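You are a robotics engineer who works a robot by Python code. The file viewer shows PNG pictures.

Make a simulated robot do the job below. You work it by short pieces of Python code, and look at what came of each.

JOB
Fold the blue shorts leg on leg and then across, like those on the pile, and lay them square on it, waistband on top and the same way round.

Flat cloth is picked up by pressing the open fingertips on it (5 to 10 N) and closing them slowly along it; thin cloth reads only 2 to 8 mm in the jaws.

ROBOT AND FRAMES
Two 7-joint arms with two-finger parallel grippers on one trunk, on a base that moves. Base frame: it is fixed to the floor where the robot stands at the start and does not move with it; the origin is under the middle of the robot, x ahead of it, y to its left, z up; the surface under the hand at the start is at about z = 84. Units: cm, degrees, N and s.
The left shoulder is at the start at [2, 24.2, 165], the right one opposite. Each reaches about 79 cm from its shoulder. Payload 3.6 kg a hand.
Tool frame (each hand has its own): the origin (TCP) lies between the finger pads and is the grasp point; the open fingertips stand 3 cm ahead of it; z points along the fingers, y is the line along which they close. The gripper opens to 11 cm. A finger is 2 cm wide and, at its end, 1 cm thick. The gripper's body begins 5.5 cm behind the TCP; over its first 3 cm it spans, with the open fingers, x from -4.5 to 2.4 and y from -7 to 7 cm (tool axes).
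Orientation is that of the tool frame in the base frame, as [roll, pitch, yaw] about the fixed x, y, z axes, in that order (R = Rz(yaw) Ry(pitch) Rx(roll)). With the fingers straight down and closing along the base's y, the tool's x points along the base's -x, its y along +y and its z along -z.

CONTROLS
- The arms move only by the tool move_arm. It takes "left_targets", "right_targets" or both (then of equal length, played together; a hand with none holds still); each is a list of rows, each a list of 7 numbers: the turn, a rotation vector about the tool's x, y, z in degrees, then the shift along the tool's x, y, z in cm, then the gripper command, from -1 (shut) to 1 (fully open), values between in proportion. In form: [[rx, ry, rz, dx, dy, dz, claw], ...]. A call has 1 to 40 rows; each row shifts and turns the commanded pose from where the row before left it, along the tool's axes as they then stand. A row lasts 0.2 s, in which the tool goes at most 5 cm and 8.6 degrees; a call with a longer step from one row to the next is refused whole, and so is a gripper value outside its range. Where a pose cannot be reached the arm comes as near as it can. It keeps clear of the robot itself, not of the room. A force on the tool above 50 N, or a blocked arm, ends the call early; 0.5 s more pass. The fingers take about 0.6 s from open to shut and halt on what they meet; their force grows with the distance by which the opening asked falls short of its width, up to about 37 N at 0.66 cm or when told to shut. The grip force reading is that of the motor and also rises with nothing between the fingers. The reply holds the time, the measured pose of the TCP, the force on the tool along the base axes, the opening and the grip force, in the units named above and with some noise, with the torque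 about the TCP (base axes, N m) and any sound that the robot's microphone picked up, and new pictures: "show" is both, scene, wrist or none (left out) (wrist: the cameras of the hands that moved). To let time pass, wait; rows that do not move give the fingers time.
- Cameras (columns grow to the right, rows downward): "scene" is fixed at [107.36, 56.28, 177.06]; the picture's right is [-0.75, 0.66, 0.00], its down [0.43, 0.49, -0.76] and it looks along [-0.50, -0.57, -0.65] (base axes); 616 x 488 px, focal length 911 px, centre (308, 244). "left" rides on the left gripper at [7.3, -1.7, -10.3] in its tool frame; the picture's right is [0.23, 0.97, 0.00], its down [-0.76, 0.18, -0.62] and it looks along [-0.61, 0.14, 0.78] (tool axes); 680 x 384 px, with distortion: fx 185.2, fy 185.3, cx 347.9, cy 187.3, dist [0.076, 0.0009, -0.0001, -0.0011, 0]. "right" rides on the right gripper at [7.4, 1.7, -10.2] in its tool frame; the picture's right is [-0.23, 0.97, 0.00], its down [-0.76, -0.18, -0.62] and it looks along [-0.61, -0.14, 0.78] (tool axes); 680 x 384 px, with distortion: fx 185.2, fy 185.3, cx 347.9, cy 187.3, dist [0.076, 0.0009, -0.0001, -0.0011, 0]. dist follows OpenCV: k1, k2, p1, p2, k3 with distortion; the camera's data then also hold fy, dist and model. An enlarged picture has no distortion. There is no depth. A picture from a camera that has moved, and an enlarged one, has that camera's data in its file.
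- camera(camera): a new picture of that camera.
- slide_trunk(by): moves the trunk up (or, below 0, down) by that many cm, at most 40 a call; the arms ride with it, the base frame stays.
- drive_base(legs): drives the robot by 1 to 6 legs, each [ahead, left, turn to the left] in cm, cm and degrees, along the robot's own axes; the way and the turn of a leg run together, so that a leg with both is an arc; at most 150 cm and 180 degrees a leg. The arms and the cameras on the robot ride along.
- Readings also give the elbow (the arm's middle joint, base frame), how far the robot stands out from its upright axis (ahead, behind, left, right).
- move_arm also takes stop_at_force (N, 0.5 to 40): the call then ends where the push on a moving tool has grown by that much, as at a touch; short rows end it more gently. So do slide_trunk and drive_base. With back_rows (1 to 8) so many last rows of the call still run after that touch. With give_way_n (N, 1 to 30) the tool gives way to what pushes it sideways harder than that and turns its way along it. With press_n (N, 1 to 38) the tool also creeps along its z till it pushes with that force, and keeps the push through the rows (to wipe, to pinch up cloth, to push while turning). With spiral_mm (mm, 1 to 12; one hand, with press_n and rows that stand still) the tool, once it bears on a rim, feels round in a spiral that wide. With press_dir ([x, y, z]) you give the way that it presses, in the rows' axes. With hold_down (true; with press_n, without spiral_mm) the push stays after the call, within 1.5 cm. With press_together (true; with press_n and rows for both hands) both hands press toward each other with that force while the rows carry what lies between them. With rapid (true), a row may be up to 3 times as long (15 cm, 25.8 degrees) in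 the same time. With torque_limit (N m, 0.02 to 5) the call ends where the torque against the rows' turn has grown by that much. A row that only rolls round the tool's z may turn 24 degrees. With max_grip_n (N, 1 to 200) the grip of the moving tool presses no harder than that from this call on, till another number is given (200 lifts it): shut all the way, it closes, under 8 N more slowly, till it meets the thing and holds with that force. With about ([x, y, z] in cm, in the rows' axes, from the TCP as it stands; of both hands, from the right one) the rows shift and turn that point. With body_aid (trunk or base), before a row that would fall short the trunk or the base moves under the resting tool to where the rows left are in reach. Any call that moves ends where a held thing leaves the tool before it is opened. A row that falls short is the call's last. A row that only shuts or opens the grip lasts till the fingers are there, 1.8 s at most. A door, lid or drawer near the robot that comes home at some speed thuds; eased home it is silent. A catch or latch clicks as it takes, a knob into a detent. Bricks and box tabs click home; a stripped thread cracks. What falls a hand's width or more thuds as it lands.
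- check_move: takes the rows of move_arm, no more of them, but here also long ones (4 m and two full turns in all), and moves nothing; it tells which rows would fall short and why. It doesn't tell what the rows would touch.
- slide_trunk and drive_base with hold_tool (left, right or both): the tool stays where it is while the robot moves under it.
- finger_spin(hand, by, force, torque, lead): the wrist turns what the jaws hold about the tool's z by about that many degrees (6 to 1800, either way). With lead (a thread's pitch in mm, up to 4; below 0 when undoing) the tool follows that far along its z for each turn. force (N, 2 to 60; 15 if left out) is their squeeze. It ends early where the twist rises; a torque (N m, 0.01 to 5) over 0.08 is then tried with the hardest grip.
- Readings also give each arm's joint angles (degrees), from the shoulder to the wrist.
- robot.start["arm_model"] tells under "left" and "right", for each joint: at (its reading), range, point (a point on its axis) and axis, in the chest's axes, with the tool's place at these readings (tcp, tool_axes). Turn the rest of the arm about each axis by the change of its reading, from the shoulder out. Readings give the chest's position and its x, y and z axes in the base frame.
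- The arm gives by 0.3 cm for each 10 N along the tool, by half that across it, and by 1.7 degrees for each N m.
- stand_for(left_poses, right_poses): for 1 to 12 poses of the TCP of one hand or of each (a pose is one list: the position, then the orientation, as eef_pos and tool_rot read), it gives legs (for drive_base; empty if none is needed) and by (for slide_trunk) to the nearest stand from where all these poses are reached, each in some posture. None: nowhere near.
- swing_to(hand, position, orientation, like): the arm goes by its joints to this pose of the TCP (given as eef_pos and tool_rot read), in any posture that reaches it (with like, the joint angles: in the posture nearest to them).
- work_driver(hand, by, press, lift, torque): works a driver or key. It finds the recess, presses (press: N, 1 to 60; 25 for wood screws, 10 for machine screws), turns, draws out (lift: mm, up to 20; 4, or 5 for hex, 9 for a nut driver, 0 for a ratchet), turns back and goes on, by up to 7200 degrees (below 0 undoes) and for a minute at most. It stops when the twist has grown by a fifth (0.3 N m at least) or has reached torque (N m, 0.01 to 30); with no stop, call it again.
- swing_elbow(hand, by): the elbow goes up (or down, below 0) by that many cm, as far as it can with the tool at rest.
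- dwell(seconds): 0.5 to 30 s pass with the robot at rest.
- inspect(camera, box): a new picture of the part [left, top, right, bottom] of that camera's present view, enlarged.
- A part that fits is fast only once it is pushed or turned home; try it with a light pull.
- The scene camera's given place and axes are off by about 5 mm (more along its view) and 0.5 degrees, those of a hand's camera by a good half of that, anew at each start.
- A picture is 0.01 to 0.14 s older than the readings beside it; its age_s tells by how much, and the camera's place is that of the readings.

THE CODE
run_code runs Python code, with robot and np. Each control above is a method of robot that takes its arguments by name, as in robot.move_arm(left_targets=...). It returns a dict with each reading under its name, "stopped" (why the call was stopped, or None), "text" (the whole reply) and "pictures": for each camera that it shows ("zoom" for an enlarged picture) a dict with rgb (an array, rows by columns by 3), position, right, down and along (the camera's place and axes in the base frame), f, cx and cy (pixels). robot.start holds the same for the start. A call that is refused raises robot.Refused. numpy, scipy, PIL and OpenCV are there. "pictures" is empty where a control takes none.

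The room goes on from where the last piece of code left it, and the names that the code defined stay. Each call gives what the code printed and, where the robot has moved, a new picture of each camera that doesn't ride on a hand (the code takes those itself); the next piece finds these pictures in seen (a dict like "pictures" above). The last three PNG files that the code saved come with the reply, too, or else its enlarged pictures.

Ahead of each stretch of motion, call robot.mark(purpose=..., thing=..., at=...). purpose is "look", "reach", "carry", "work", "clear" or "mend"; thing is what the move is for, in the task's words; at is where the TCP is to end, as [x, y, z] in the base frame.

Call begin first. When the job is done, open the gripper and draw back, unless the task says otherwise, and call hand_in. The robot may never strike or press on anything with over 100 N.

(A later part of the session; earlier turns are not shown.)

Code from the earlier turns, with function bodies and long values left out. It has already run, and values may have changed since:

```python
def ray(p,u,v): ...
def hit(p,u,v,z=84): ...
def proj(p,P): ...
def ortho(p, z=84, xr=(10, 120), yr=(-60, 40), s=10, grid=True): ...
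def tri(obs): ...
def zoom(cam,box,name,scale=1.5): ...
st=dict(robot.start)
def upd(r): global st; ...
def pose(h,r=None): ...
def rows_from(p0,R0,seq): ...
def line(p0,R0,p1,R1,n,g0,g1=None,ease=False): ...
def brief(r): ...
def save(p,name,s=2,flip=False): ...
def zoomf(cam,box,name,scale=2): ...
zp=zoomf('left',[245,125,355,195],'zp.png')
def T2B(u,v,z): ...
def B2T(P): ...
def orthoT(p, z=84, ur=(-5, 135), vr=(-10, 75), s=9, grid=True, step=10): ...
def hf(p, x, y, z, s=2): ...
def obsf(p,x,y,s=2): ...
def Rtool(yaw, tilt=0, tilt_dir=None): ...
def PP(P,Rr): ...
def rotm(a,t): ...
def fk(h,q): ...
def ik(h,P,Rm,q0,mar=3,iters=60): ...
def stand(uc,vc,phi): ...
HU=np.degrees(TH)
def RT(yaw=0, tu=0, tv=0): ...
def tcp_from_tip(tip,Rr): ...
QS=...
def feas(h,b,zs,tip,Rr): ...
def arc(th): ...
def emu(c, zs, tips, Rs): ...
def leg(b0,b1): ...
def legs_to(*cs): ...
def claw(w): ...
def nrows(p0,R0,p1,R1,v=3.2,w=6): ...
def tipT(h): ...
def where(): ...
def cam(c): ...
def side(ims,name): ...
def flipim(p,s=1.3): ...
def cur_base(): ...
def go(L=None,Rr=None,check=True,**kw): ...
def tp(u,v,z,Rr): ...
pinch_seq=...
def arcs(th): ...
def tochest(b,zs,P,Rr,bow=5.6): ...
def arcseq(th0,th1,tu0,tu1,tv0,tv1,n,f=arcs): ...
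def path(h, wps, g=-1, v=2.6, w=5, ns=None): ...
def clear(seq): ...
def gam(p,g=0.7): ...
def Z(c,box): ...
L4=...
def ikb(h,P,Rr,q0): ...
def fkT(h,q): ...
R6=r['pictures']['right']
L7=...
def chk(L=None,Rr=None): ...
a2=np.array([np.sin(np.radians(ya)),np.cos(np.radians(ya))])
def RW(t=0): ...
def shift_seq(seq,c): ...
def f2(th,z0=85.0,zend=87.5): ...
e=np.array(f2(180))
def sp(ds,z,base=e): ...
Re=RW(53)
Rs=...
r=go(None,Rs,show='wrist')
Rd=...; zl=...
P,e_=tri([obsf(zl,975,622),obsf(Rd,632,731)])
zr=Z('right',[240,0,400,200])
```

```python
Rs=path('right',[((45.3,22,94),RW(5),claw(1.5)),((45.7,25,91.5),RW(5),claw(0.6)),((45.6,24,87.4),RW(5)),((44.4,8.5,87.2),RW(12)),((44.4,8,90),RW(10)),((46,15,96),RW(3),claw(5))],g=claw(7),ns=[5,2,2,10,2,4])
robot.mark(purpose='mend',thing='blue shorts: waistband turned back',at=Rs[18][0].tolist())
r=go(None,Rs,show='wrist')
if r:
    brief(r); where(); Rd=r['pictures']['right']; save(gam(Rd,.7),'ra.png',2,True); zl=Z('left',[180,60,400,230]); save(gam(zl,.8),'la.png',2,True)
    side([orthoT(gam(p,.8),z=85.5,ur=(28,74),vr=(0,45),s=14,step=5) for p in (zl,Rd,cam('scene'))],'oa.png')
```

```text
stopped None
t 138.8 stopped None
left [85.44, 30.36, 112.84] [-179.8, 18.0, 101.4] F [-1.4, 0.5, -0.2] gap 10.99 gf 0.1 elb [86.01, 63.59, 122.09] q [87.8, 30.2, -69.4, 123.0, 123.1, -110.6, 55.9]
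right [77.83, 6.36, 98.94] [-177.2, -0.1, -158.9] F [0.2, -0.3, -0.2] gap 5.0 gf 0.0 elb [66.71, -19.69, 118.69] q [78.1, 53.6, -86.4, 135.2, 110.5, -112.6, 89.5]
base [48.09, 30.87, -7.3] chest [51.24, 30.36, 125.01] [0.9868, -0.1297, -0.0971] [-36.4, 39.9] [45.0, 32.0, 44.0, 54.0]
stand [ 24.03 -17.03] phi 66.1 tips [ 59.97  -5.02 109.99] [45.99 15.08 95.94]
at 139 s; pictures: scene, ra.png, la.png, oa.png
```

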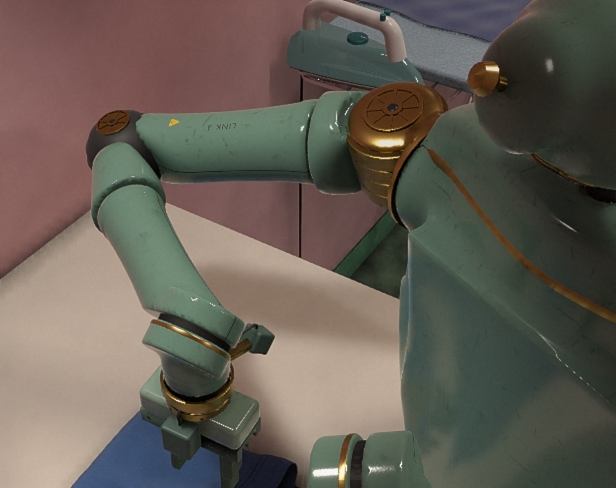

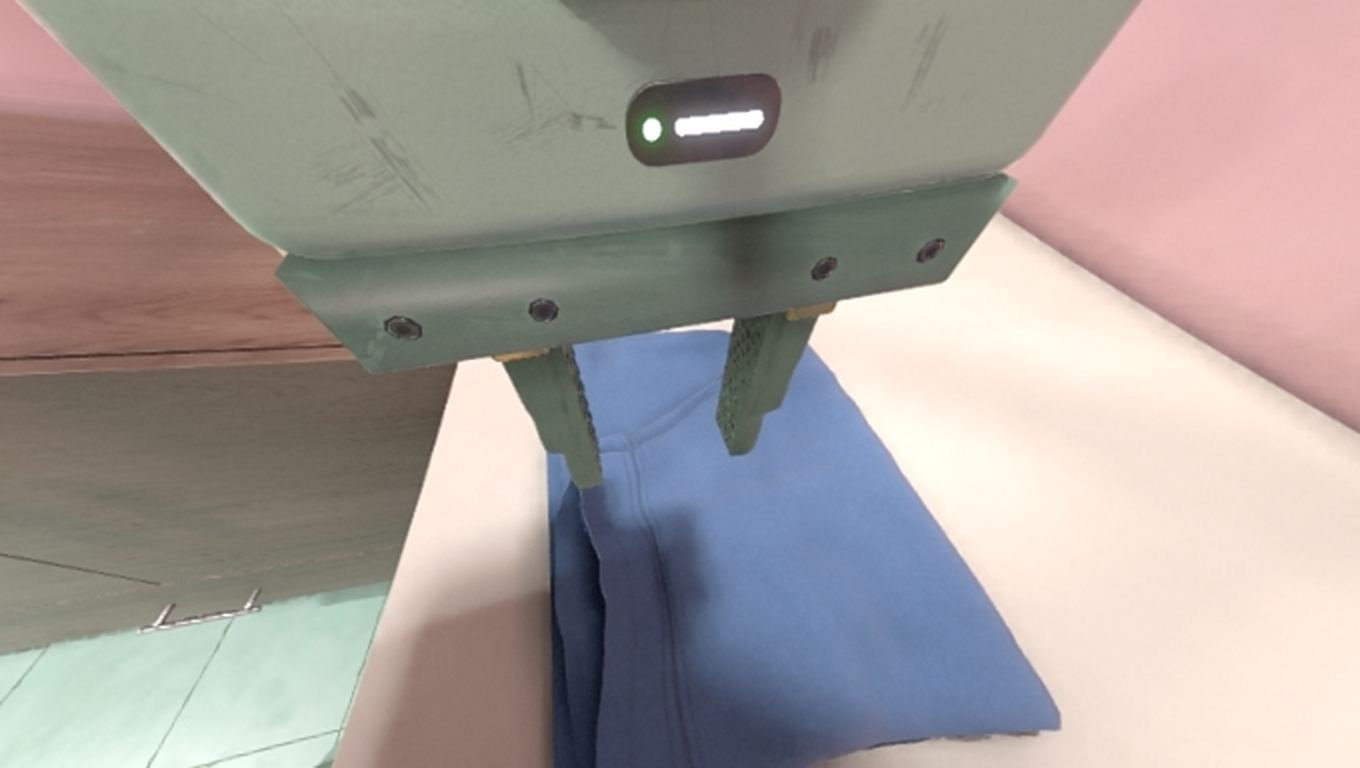

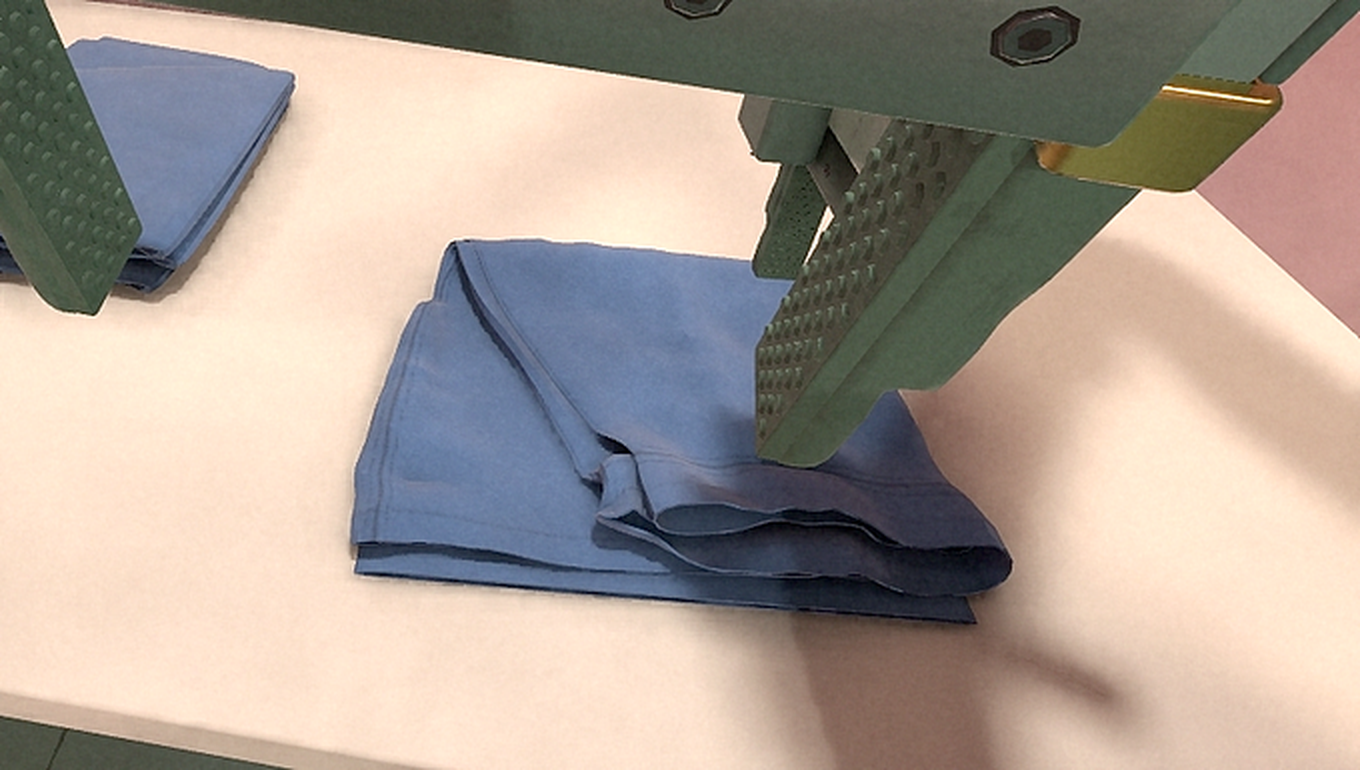

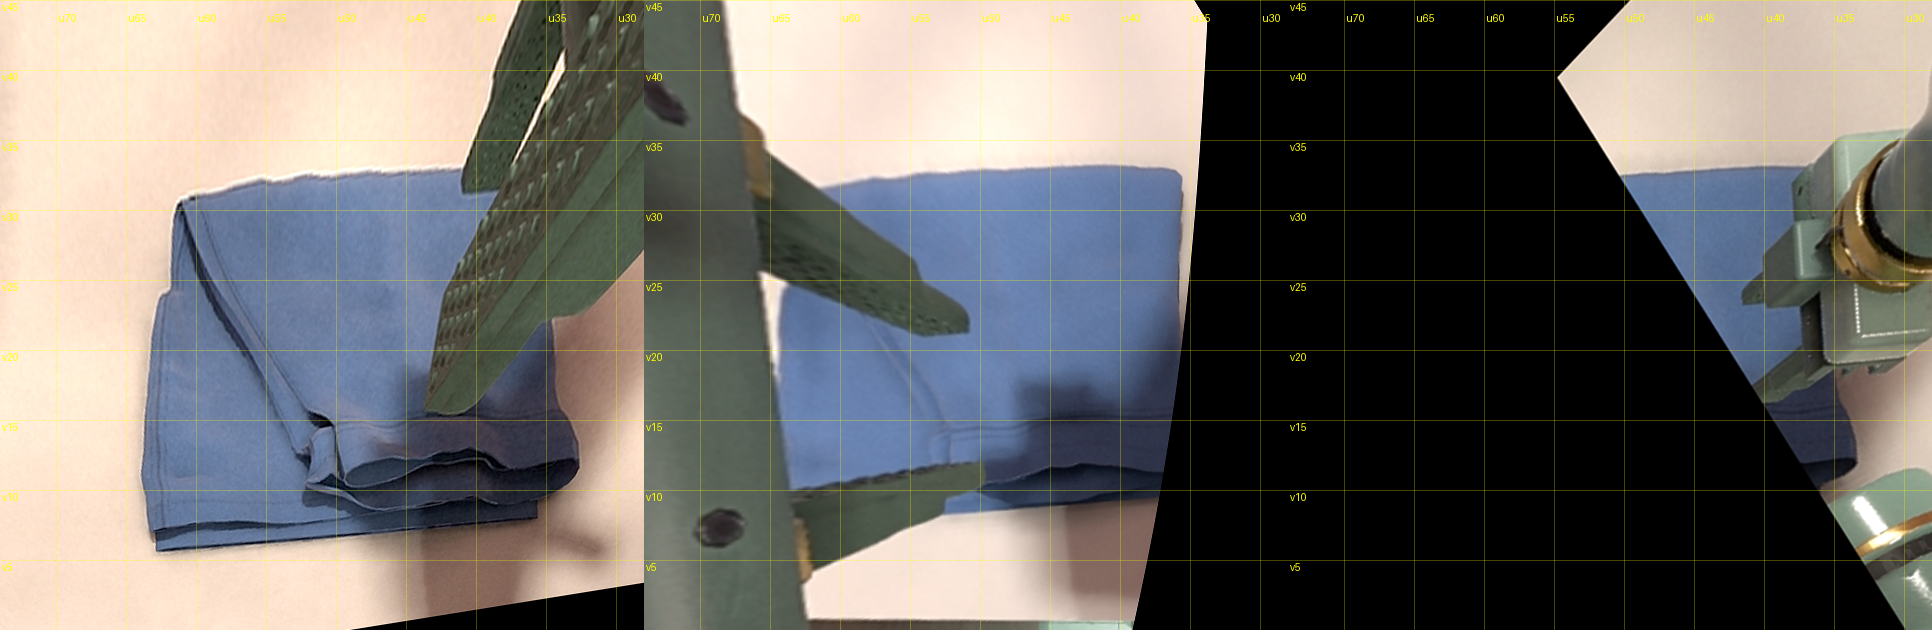

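```python
zq=Z('left',[365,155,505,240]); save(gam(zq,.8),'pa.png',2,True)
side([orthoT(gam(p,.8),z=88,ur=(70,115),vr=(15,62),s=14,step=5) for p in (zq,zp,R6)],'oa.png')
```

```text
at 139 s; pictures: pa.png, oa.png
```

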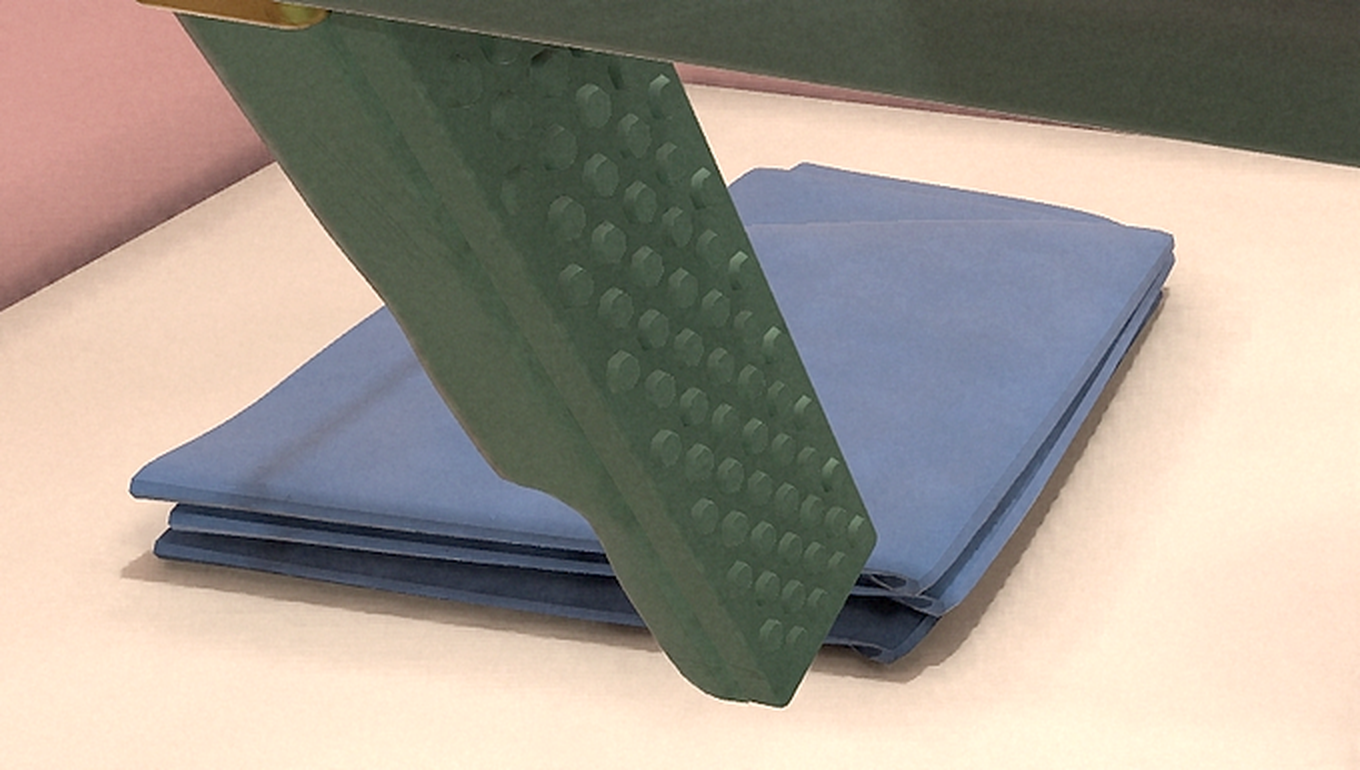

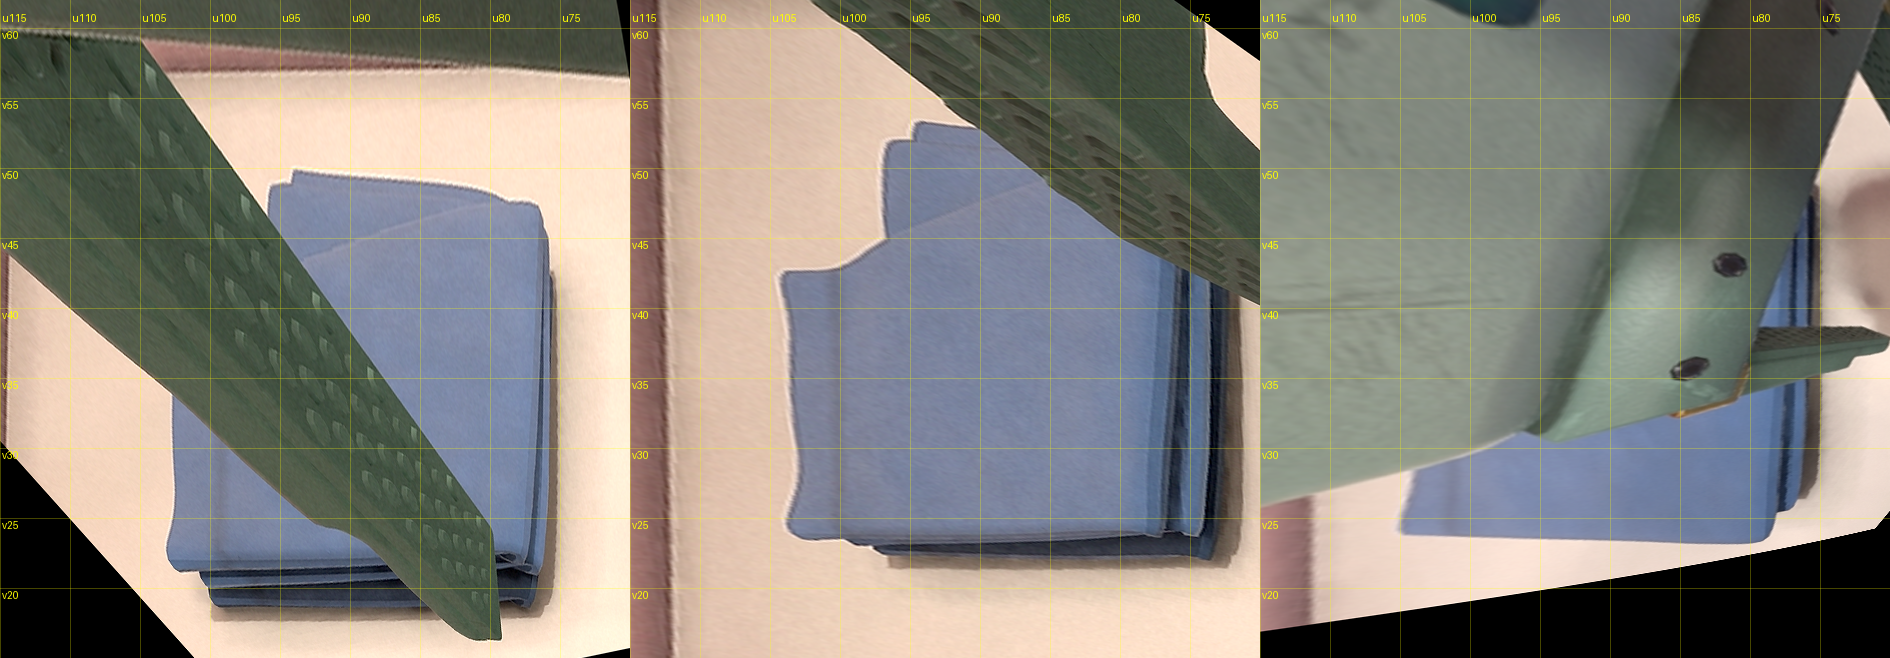

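```python
for nm,o in [('near-front',[obsf(zq,917,582),obsf(zp,452,438),obsf(R6,45,526)]),('far-front',[obsf(zq,134,484),obsf(zp,335,184),obsf(R6,134,223)]),
             ('near-back',[obsf(zq,1172,236),obsf(L7,1032,488),obsf(L4,1128,345)]),('hem far-back top',[obsf(zq,752,169),obsf(zp,910,278)]),('2nd hem',[obsf(zq,803,163),obsf(zp,958,298)]),
             ('bottom near-front',[obsf(zq,885,658),obsf(zp,430,492)])]:
    P,e_=tri(o); print(nm,B2T(P),e_)
def RP(t=0,yaw=0,roll=0):
    # camera looking toward +v (closing along u); fingers lean t toward +u and roll toward +v
    return RT(-90+yaw,t,roll)
QS['right']=[[60,20,-40,40,80,-100,90],[70,10,-20,30,40,-120,60],[80,30,-60,40,100,-80,100]]
for c in [(38,-15.5,85),(39,-15,95),(39,-15,105),(39,-15,115)]:
    b=stand(*c); s=''
    for tip,t,ro in [((104,38,110),45,0),((104,38,110),55,0),((104,38,110),45,20),((104,38,110),65,0),((92,38,99),40,0),((82,38,89.5),0,0),((82,38,89.5),30,0),((49,29,85.5),None,0),((55,33,110),None,0)]:
        Rr=RW() if t is None else RP(t,0,ro)
        s+=' %4.1f'%feas('right',b,125,T2B(*tip),Rr)[1]
    print(c,s)
```

```text
near-front [78.69 23.72 87.68] [0.66, 0.4, 0.66]
far-front [104.64  23.74  87.38] [0.77, 0.42, 0.67]
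near-back [76.97 47.72 88.23] [0.46, 0.18, 0.35]
hem far-back top [98.06 52.52 86.81] [0.66, 0.66]
2nd hem [96.5  54.4  86.57] [0.7, 0.7]
bottom near-front [80.12 23.97 83.85] [0.41, 0.41]
(38, -15.5, 85)   0.0  0.0  0.0  0.0  0.0  0.0  0.0  0.0  0.0
(39, -15, 95)   0.0  0.0  0.0  0.0  0.0  0.0  0.0  0.0  0.0
(39, -15, 105)   0.0  0.0  0.0  0.0  0.0  0.0  0.0  0.0  0.0
(39, -15, 115)   0.0  0.0  0.0  0.0  0.0  0.0  0.0  0.0  0.0
at 139 s; pictures: none, as the robot has not moved
```

```python
def RC(yaw,t):
    # yaw as in RT; fingers lean t toward the tool's +y side (the way the hems lie)
    return Rtool(HU+yaw,t,HU+yaw+90) if t else Rtool(HU+yaw)
wps=[((48.8,31,85),RC(4.7,15)),((50,32,95),RC(4.7,15)),((56,33,108),RC(-5,15)),((70,35,114),RC(-45,25)),((88,37.5,114),RC(-80,40)),((102,37.5,113),RC(-90,48)),((102,37.5,109),RC(-90,48)),((92,37.5,99),RC(-90,48)),((82.5,37.5,90),RC(-90,50)),((76,37.5,94),RC(-90,45))]
full=[(tp(*w[0],w[1]),w[1],0) for w in wps]
for c in [(36,-15.5,80),(37,-15.5,88),(37,-15.5,98)]:
    print(c,chk(None,shift_seq(full,c))[:400])
    b=stand(*c); q=st['right_joint angles']
    for p_,Q,_ in full:
        P,Rm=tochest(b,125,p_,Q); q,e_,el=ik('right',P,Rm,q,iters=200); print('   ',q.round(0),round(e_,1))
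```

```text
(36, -15.5, 80) every row is in reach
    [ 49. 101. -91. 120. 106. -52.  10.] 0.0
    [ 54. 112. -79. 126. 122. -70.  13.] 0.0
    [ 52. 111. -49. 120. 146. -96.  36.] 0.0
    [  46.   85.  -20.  101.  142. -112.   89.] 0.0
    [  59.   54.  -20.   85.  101. -102.  112.] 0.0
    [ 73.  33. -23.  54.  72. -82. 100.] 0.0
    [ 69.  33. -23.  54.  70. -77.  98.] 0.0
    [ 38.  46. -16.  82.  72. -68. 104.] 0.0
    [  9.  52.  -7.  94.  67. -48.  99.] 0.0
    [-10.  65.   7. 109.  73. -51. 110.] 0.0
(37, -15.5, 88) every row is in reach
    [  47.  111. -102.  122.  106.  -38.   -0.] 0.0
    [ 50. 126. -88. 129. 124. -57.  -2.] 0.0
    [ 44. 133. -59. 124. 151. -77.  13.] 0.0
    [ 31. 124. -38. 107. 160. -71.  49.] 0.0
    [ -6. 119.  -6.  94. 142. -38.  79.] 0.0
    [-44. 130.  20.  70. 146. -25.  82.] 0.0
    [-49. 129.  21.  70. 145. -19.  80.] 0.0
    [-42. 122.   1.  92. 132.   7.  76.] 0.0
    [-47. 112.  -6. 101. 120.  27.  65.] 0.0
    [-17. 117. -37. 114. 118.  25.  67.] 0.0
(37, -15.5, 98) right hand would fall short: row 1, 2, 3, 4 (row 1: joint 4 at its end (1 is at the shoulder); short by 33.9 cm and 30.0 degrees; another posture of the arm reaches the last pose; with body_aid the robot looks for a place from which the rows are in reach)
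    [  48.  120. -117.  121.  115.  -25.  -18.] 0.0
    [  47.  137. -101.  128.  130.  -46.  -19.] 0.0
    [ 66. 144. -77. 125. 149. -88.  16.] 0.0
    [ 51. 134. -60. 110. 160. -75.  46.] 0.0
    [ 27. 120. -41.  99. 142. -39.  77.] 0.0
    [-20. 116.   1.  80. 128. -26.  94.] 0.0
    [-26. 114.   3.  80. 126. -20.  92.] 0.0
    [-19. 118. -29.  98. 113.  14.  92.] 0.0
    [-24. 110. -41. 105. 108.  38.  74.] 0.0
    [-19. 124. -58. 117. 100.  48.  81.] 0.0
at 139 s; pictures: scene
```

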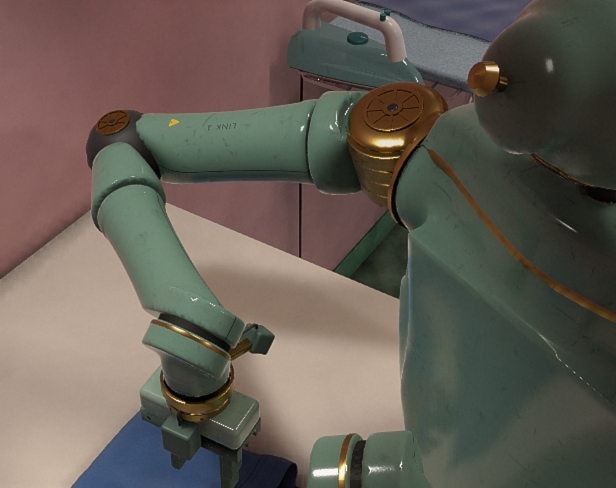

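```python
c=(34.5,-16,76)
t_=chk(None,shift_seq(full,c)); print(t_[:300])
if 'every row' in t_:
    robot.mark(purpose='reach',thing='folded blue shorts, cross fold',at=tp(48.8,31,85.5,RC(4.7,15)).tolist())
    r=upd(robot.drive_base(legs=legs_to(c))); print(r['stopped']); where()
    Rg=RC(4.7,15)
    pl,Rl0=pose('left'); Rlk2=Rtool(HU-72,30)
    Rs=path('right',[((50,30,94),RC(4.7,12),claw(4.8)),((48.8,31.3,89.5),Rg)],g=claw(5),ns=[8,3])
    Ls=path('left',[((72,-8,114),Rlk2)],g=1,ns=[11])
    r=go(Ls,Rs,show='wrist')
    if r:
        brief(r); where(); Re_,Le=r['pictures']['right'],r['pictures']['left']
        save(gam(Re_,.75),'ra.png',2,True); save(gam(Le,.8),'la.png',2,True)
        side([orthoT(gam(Le,.8),z=85,ur=(28,74),vr=(0,45),s=14,step=5),orthoT(gam(Re_,.8),z=85.3,ur=(35,65),vr=(15,42),s=24,step=5)],'oa.png')
```

```text
every row is in reach
None
stand [ 34.59 -15.88] phi 76.0 tips [ 72.04 -10.24 110.02] [61.73 11.94 95.97]
stopped None
t 143.9 stopped None
left [95.5, 36.98, 116.52] [-179.8, 30.2, 124.3] F [-2.5, 1.2, 0.2] gap 10.99 gf 0.1 elb [90.1, 72.08, 122.89] q [89.3, 30.9, -66.0, 129.1, 112.7, -103.6, 70.2]
right [85.54, -9.18, 92.44] [165.2, 0.0, -159.0] F [-0.3, -0.1, -0.5] gap 4.7 gf 0.1 elb [64.29, -22.49, 126.19] q [60.0, 99.3, -87.8, 120.8, 112.9, -68.8, 16.6]
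base [57.96, 32.66, 2.5] chest [61.75, 32.87, 125.01] [0.9944, 0.0421, -0.097] [-36.4, 40.0] [44.0, 30.0, 45.0, 62.0]
stand [ 34.63 -15.89] phi 76.0 tips [ 72.04  -8.01 113.93] [48.93 31.25 89.54]
at 144 s; pictures: scene, ra.png, la.png, oa.png
```

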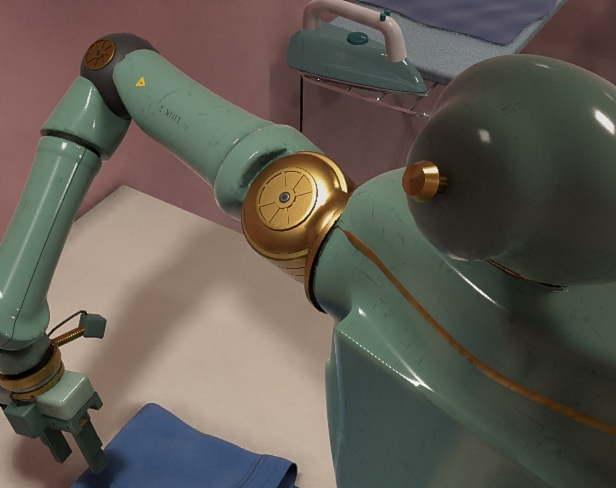

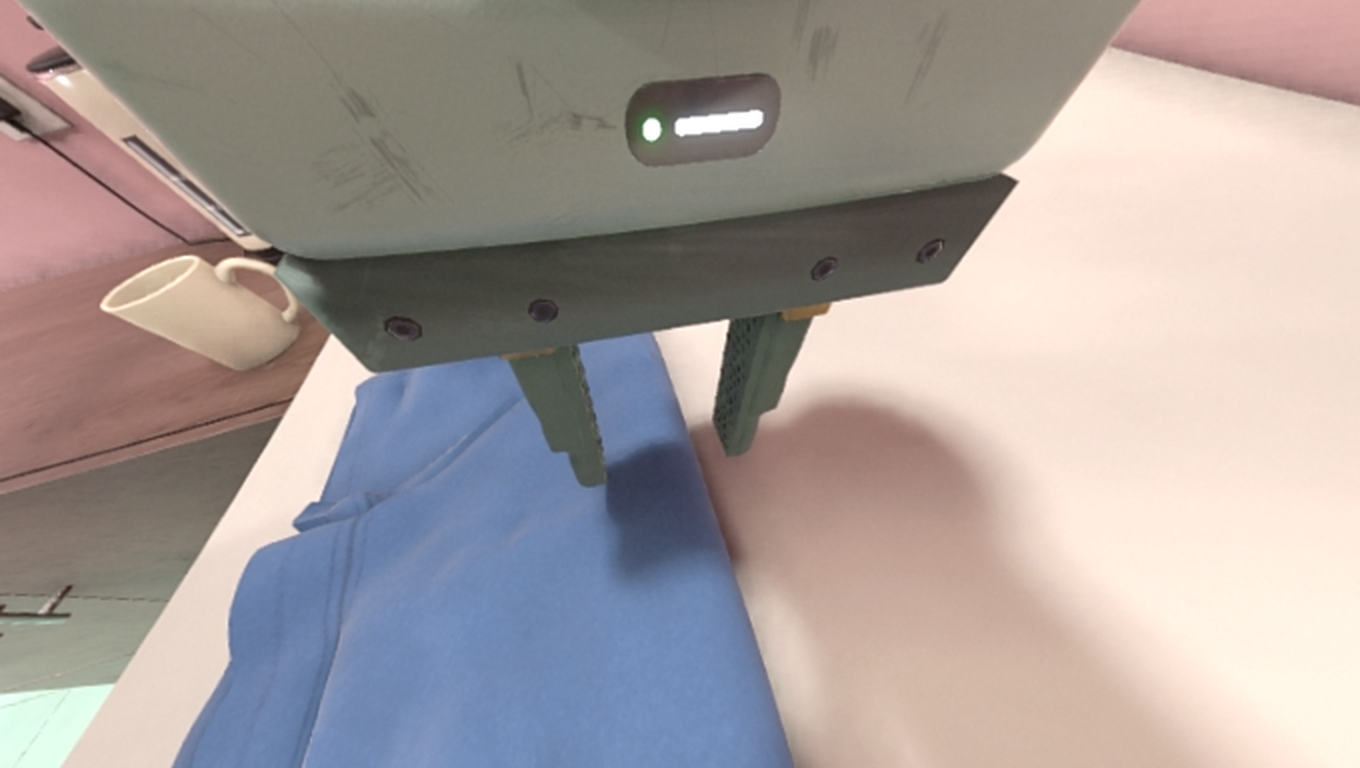

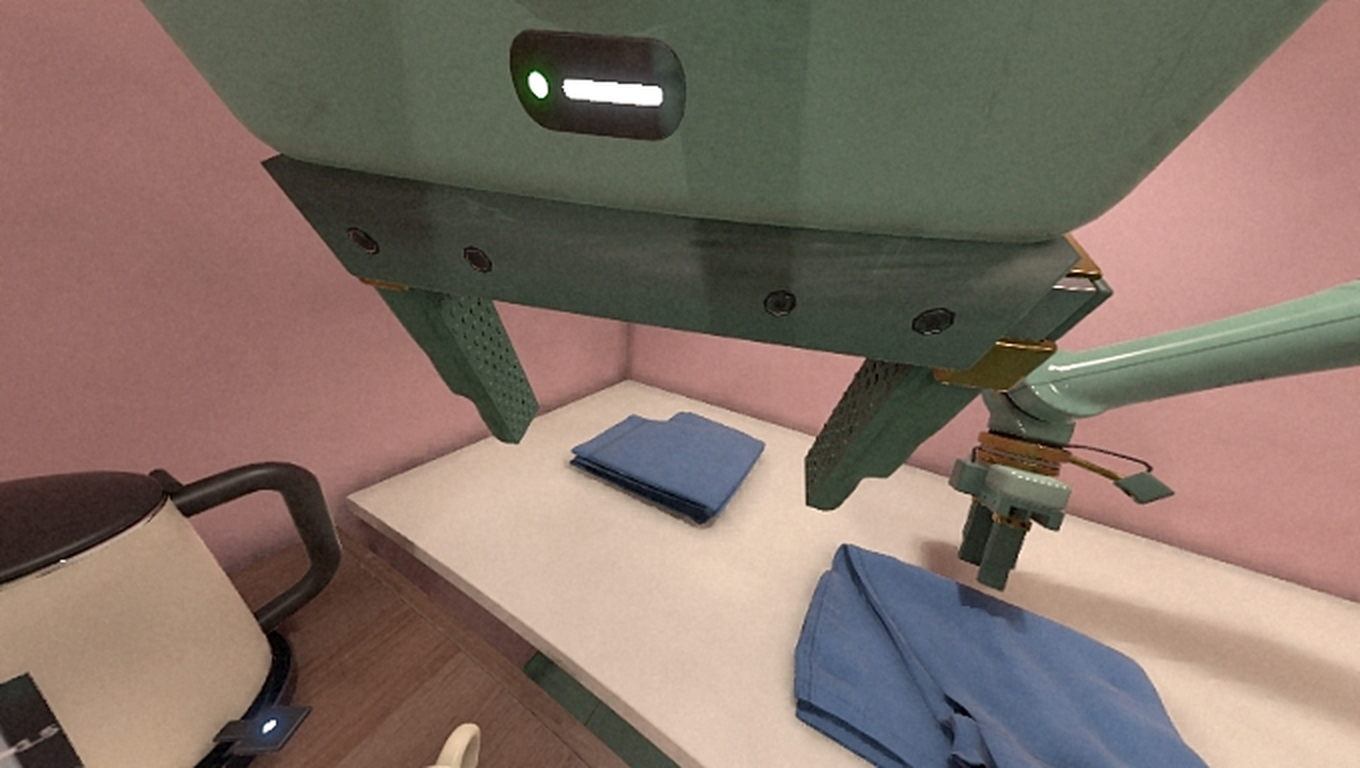

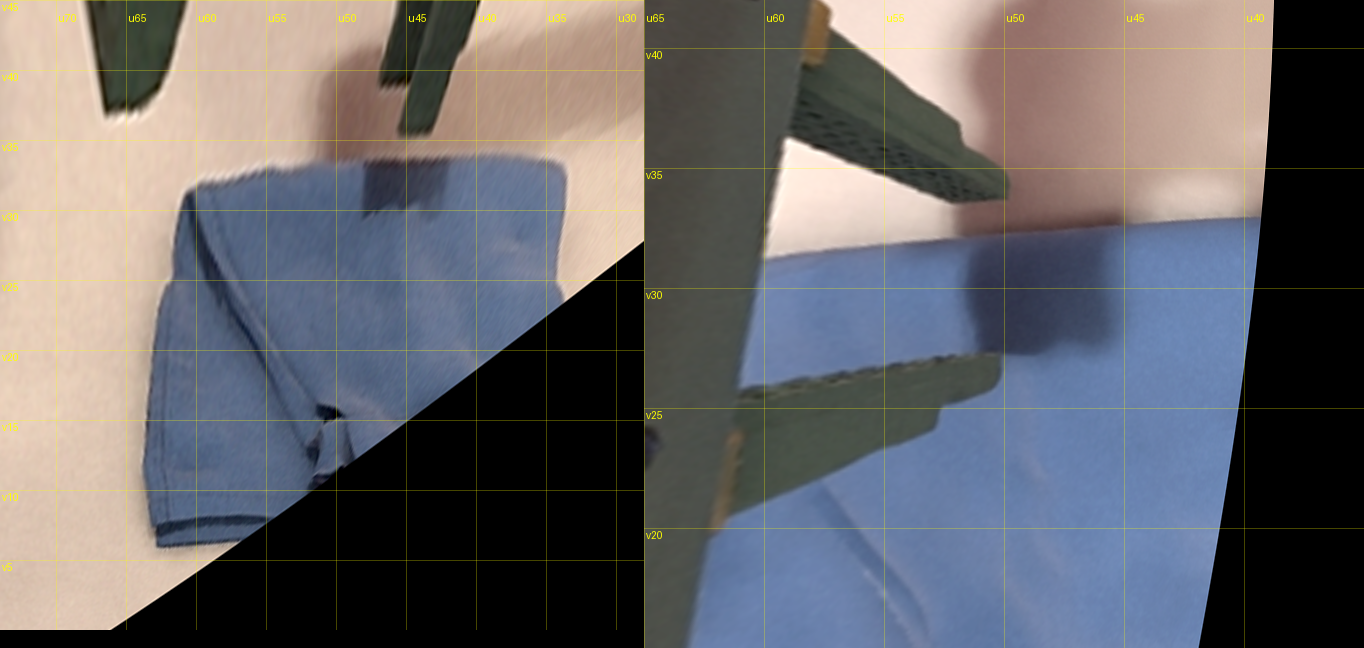

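```python
Rg=RC(4.7,9)
r=go(None,path('right',[((48.7,31.15,85.6),Rg,claw(4.8))],g=claw(4.8),ns=[4]))
if r:
    where(); print(r['right_contact_force'])
    robot.mark(purpose='reach',thing='folded blue shorts: pinch the cross fold',at=tp(48.5,29.2,85.3,Rg).tolist())
    pd=[float(x) for x in Rg.inv().apply([0,0,-1.])]
    r=go(None,pinch_seq('right',4.8,Rg.apply([0,2.0,0]),nwait=6,nclose=10,nend=4),press_n=7,press_dir=pd,show='wrist'); where(); print(r['right_contact_force'],r['right_finger_gap'],r['right_finger_force'])
    save(gam(Z('right',[250,60,450,230]),.7),'ra.png',2,True); save(gam(Z('left',[80,0,300,150]),.8),'la.png',2,True)
```

```text
stopped None
stand [ 34.63 -15.91] phi 76.0 tips [ 72.04  -8.01 113.94] [48.68 31.09 85.66]
[0.0, -0.3, 0.0]
stopped None
stand [ 34.59 -15.96] phi 76.0 tips [ 72.05  -8.07 114.  ] [48.44 29.1  85.42]
[-1.1, -1.4, 7.3] 0.78 23.0
at 149 s; pictures: scene, ra.png, la.png
```

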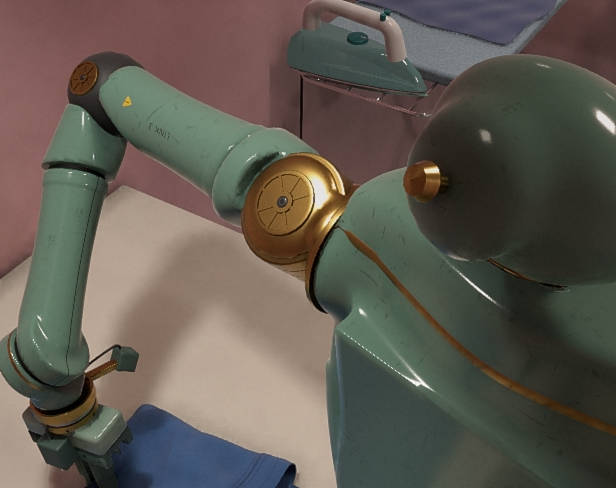

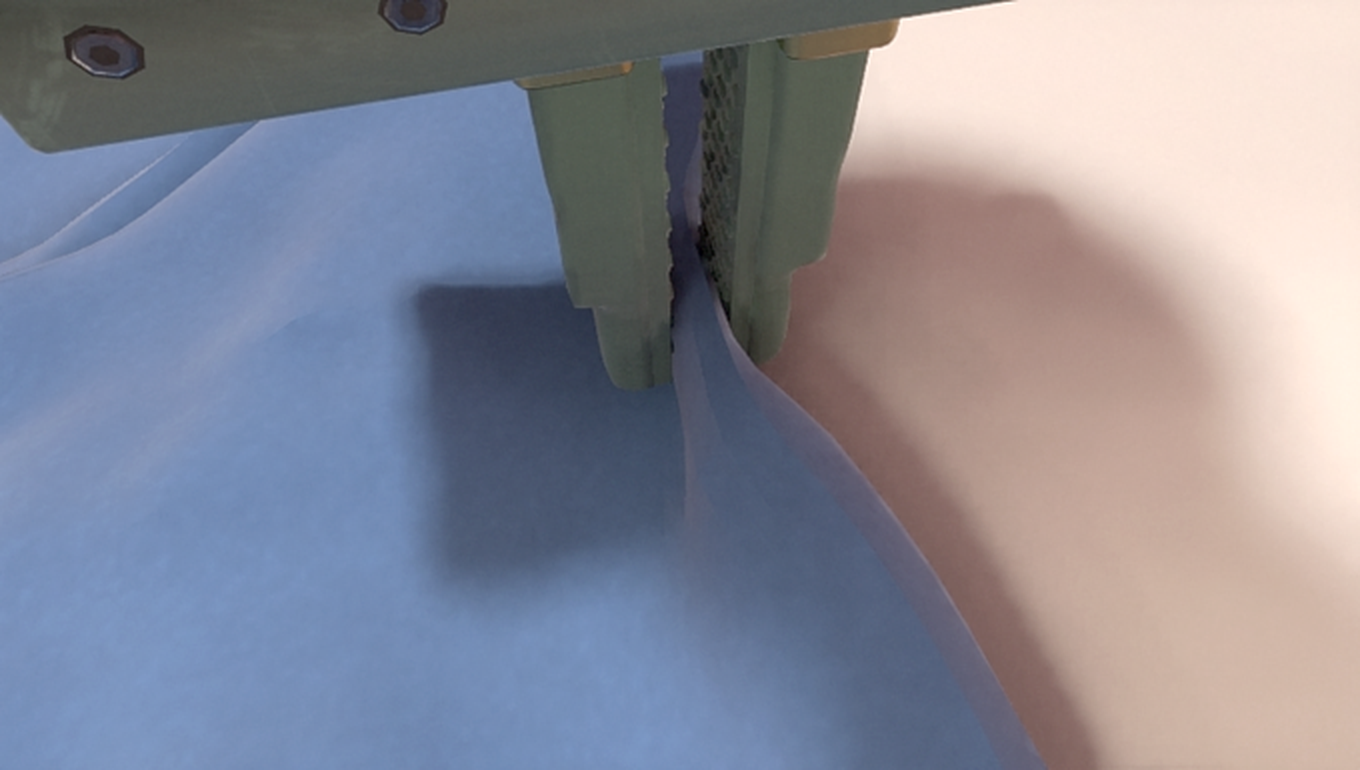

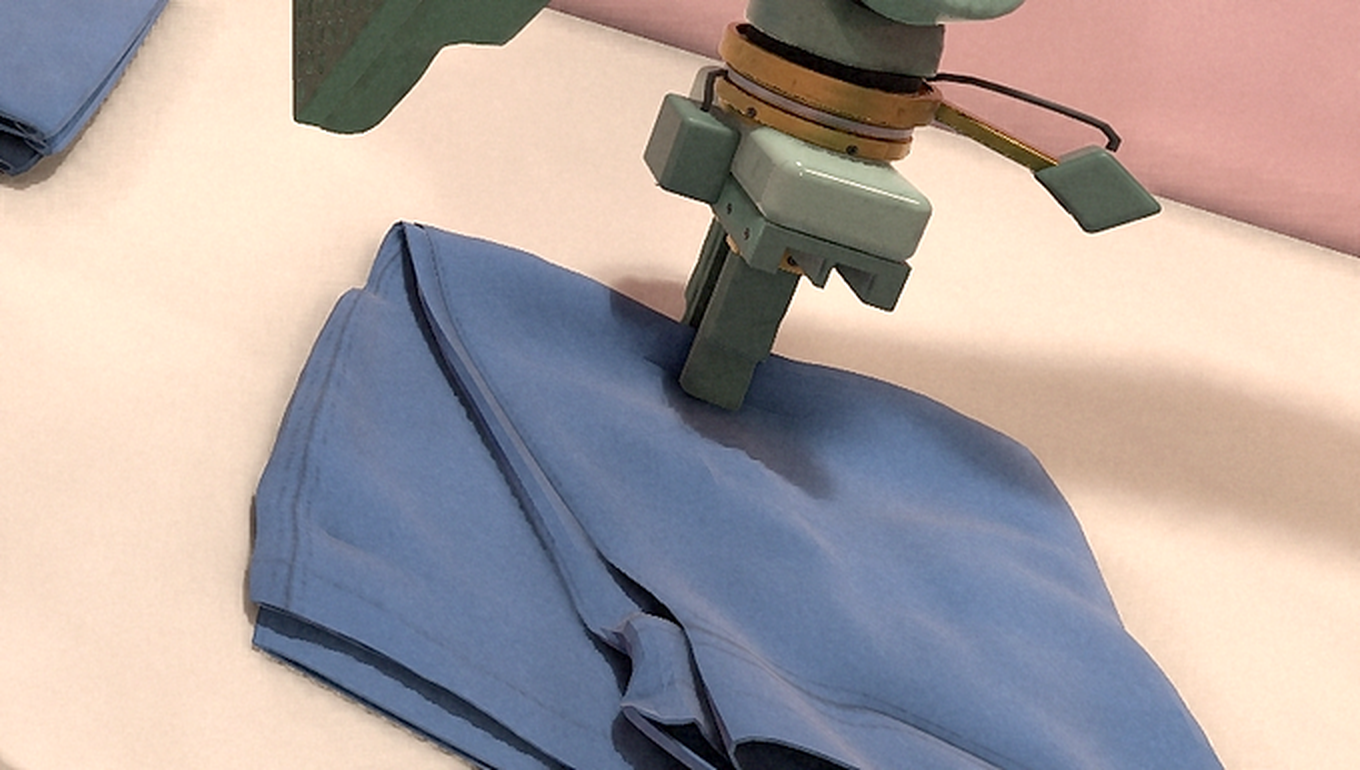

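```python
Rs=path('right',[((48.6,28.8,88),Rg),((51,28.5,98),RC(4.7,9)),((58,31,108),RC(-5,10)),((63,33,112.5),RC(-22,14))],g=-1,ns=[3,6,6,4])
robot.mark(purpose='carry',thing='folded blue shorts',at=Rs[-1][0].tolist())
r=go(None,Rs,show='wrist')
if r:
    brief(r); where(); save(gam(r['pictures']['right'],.75),'ra.png',2,True); save(gam(cam('left'),.8),'la.png',2,True)
```

```text
stopped None
t 153.7 stopped None
left [95.52, 36.98, 116.59] [-179.8, 30.1, 124.3] F [-2.5, 1.1, 0.8] gap 10.99 gf 0.1 elb [90.1, 72.11, 123.0] q [89.4, 30.9, -65.9, 129.0, 112.8, -103.6, 70.2]
right [99.2, -6.99, 115.23] [165.8, 0.1, 174.6] F [-0.2, -0.1, -2.8] gap 0.74 gf 20.8 elb [73.2, -21.3, 124.02] q [74.1, 81.1, -49.6, 106.5, 149.3, -126.5, 80.5]
base [57.96, 32.66, 2.5] chest [61.73, 32.84, 125.01] [0.9944, 0.0421, -0.0969] [-36.3, 40.0] [44.0, 30.0, 45.0, 61.0]
stand [ 34.6  -15.88] phi 76.0 tips [ 72.05  -8.01 113.99] [ 62.99  33.09 112.32]
at 154 s; pictures: scene, ra.png, la.png
```

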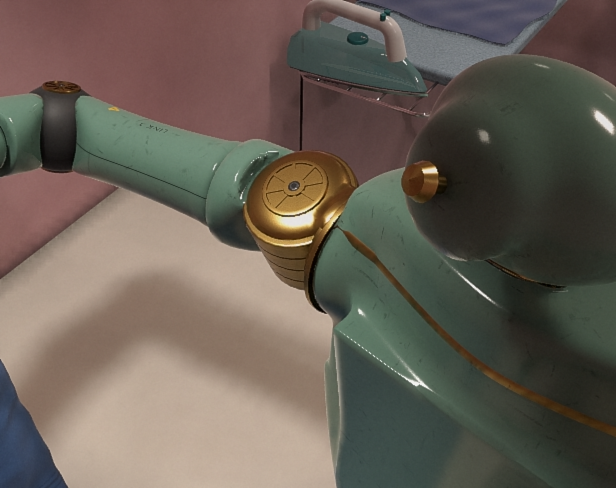

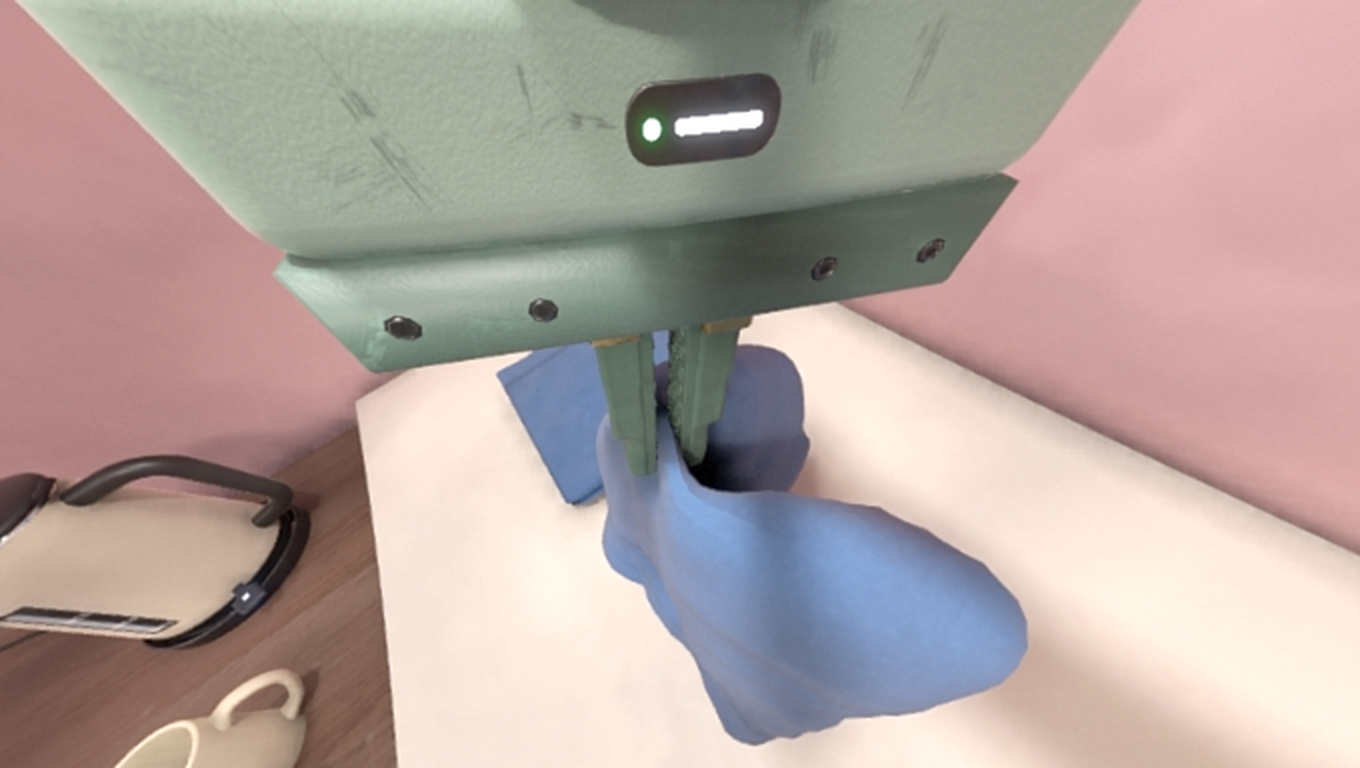

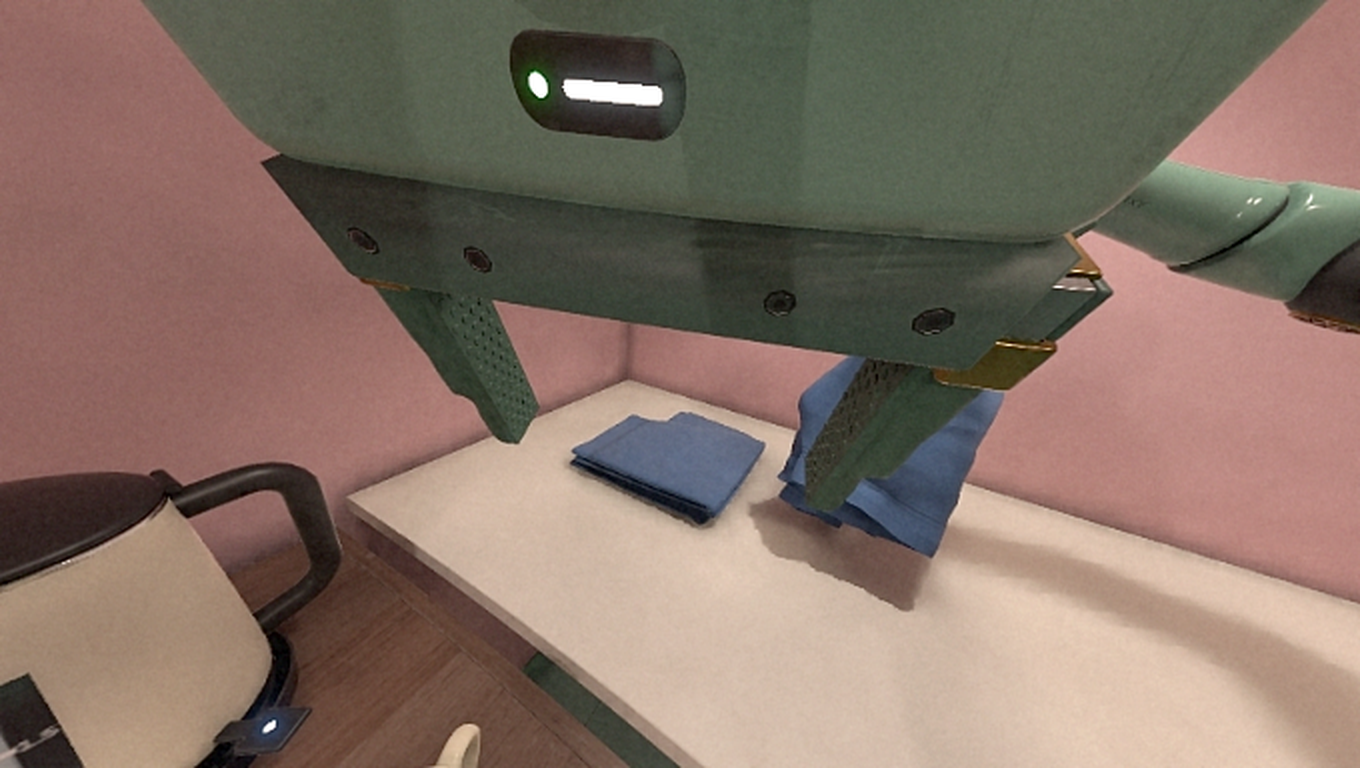

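```python
Rs=path('right',[((72,35,115.5),RC(-50,22)),((86,37,116),RC(-80,32)),((100,37.3,115.5),RC(-90,40))],g=-1,ns=[6,8,9])
robot.mark(purpose='carry',thing='folded blue shorts, to the pile',at=Rs[-1][0].tolist())
r=go(None,Rs,show='wrist')
if r:
    brief(r); where(); Rf=cam('right'); save(gam(Rf,.75),'ra.png',2,True); zf=Z('left',[290,110,450,235]); save(gam(zf,.8),'la.png',2,True)
```

```text
stopped None
t 159.3 stopped None
left [95.54, 36.94, 116.58] [-179.8, 30.1, 124.3] F [-2.6, 1.2, 0.3] gap 10.99 gf 0.1 elb [90.1, 72.11, 123.0] q [89.2, 31.0, -66.0, 129.0, 112.7, -103.6, 70.1]
right [134.08, -0.55, 117.72] [140.1, -0.1, 106.1] F [-0.3, -0.2, -1.1] gap 0.74 gf 21.3 elb [94.1, -1.81, 125.88] q [94.1, 26.6, -53.1, 30.1, 90.4, -79.9, 96.8]
base [57.96, 32.66, 2.5] chest [61.75, 32.8, 125.06] [0.9944, 0.0421, -0.0968] [-36.3, 40.0] [78.0, 30.0, 45.0, 45.0]
stand [ 34.62 -15.85] phi 76.0 tips [ 72.06  -7.97 113.98] [ 99.92  37.45 115.42]
at 160 s; pictures: scene, ra.png, la.png
```

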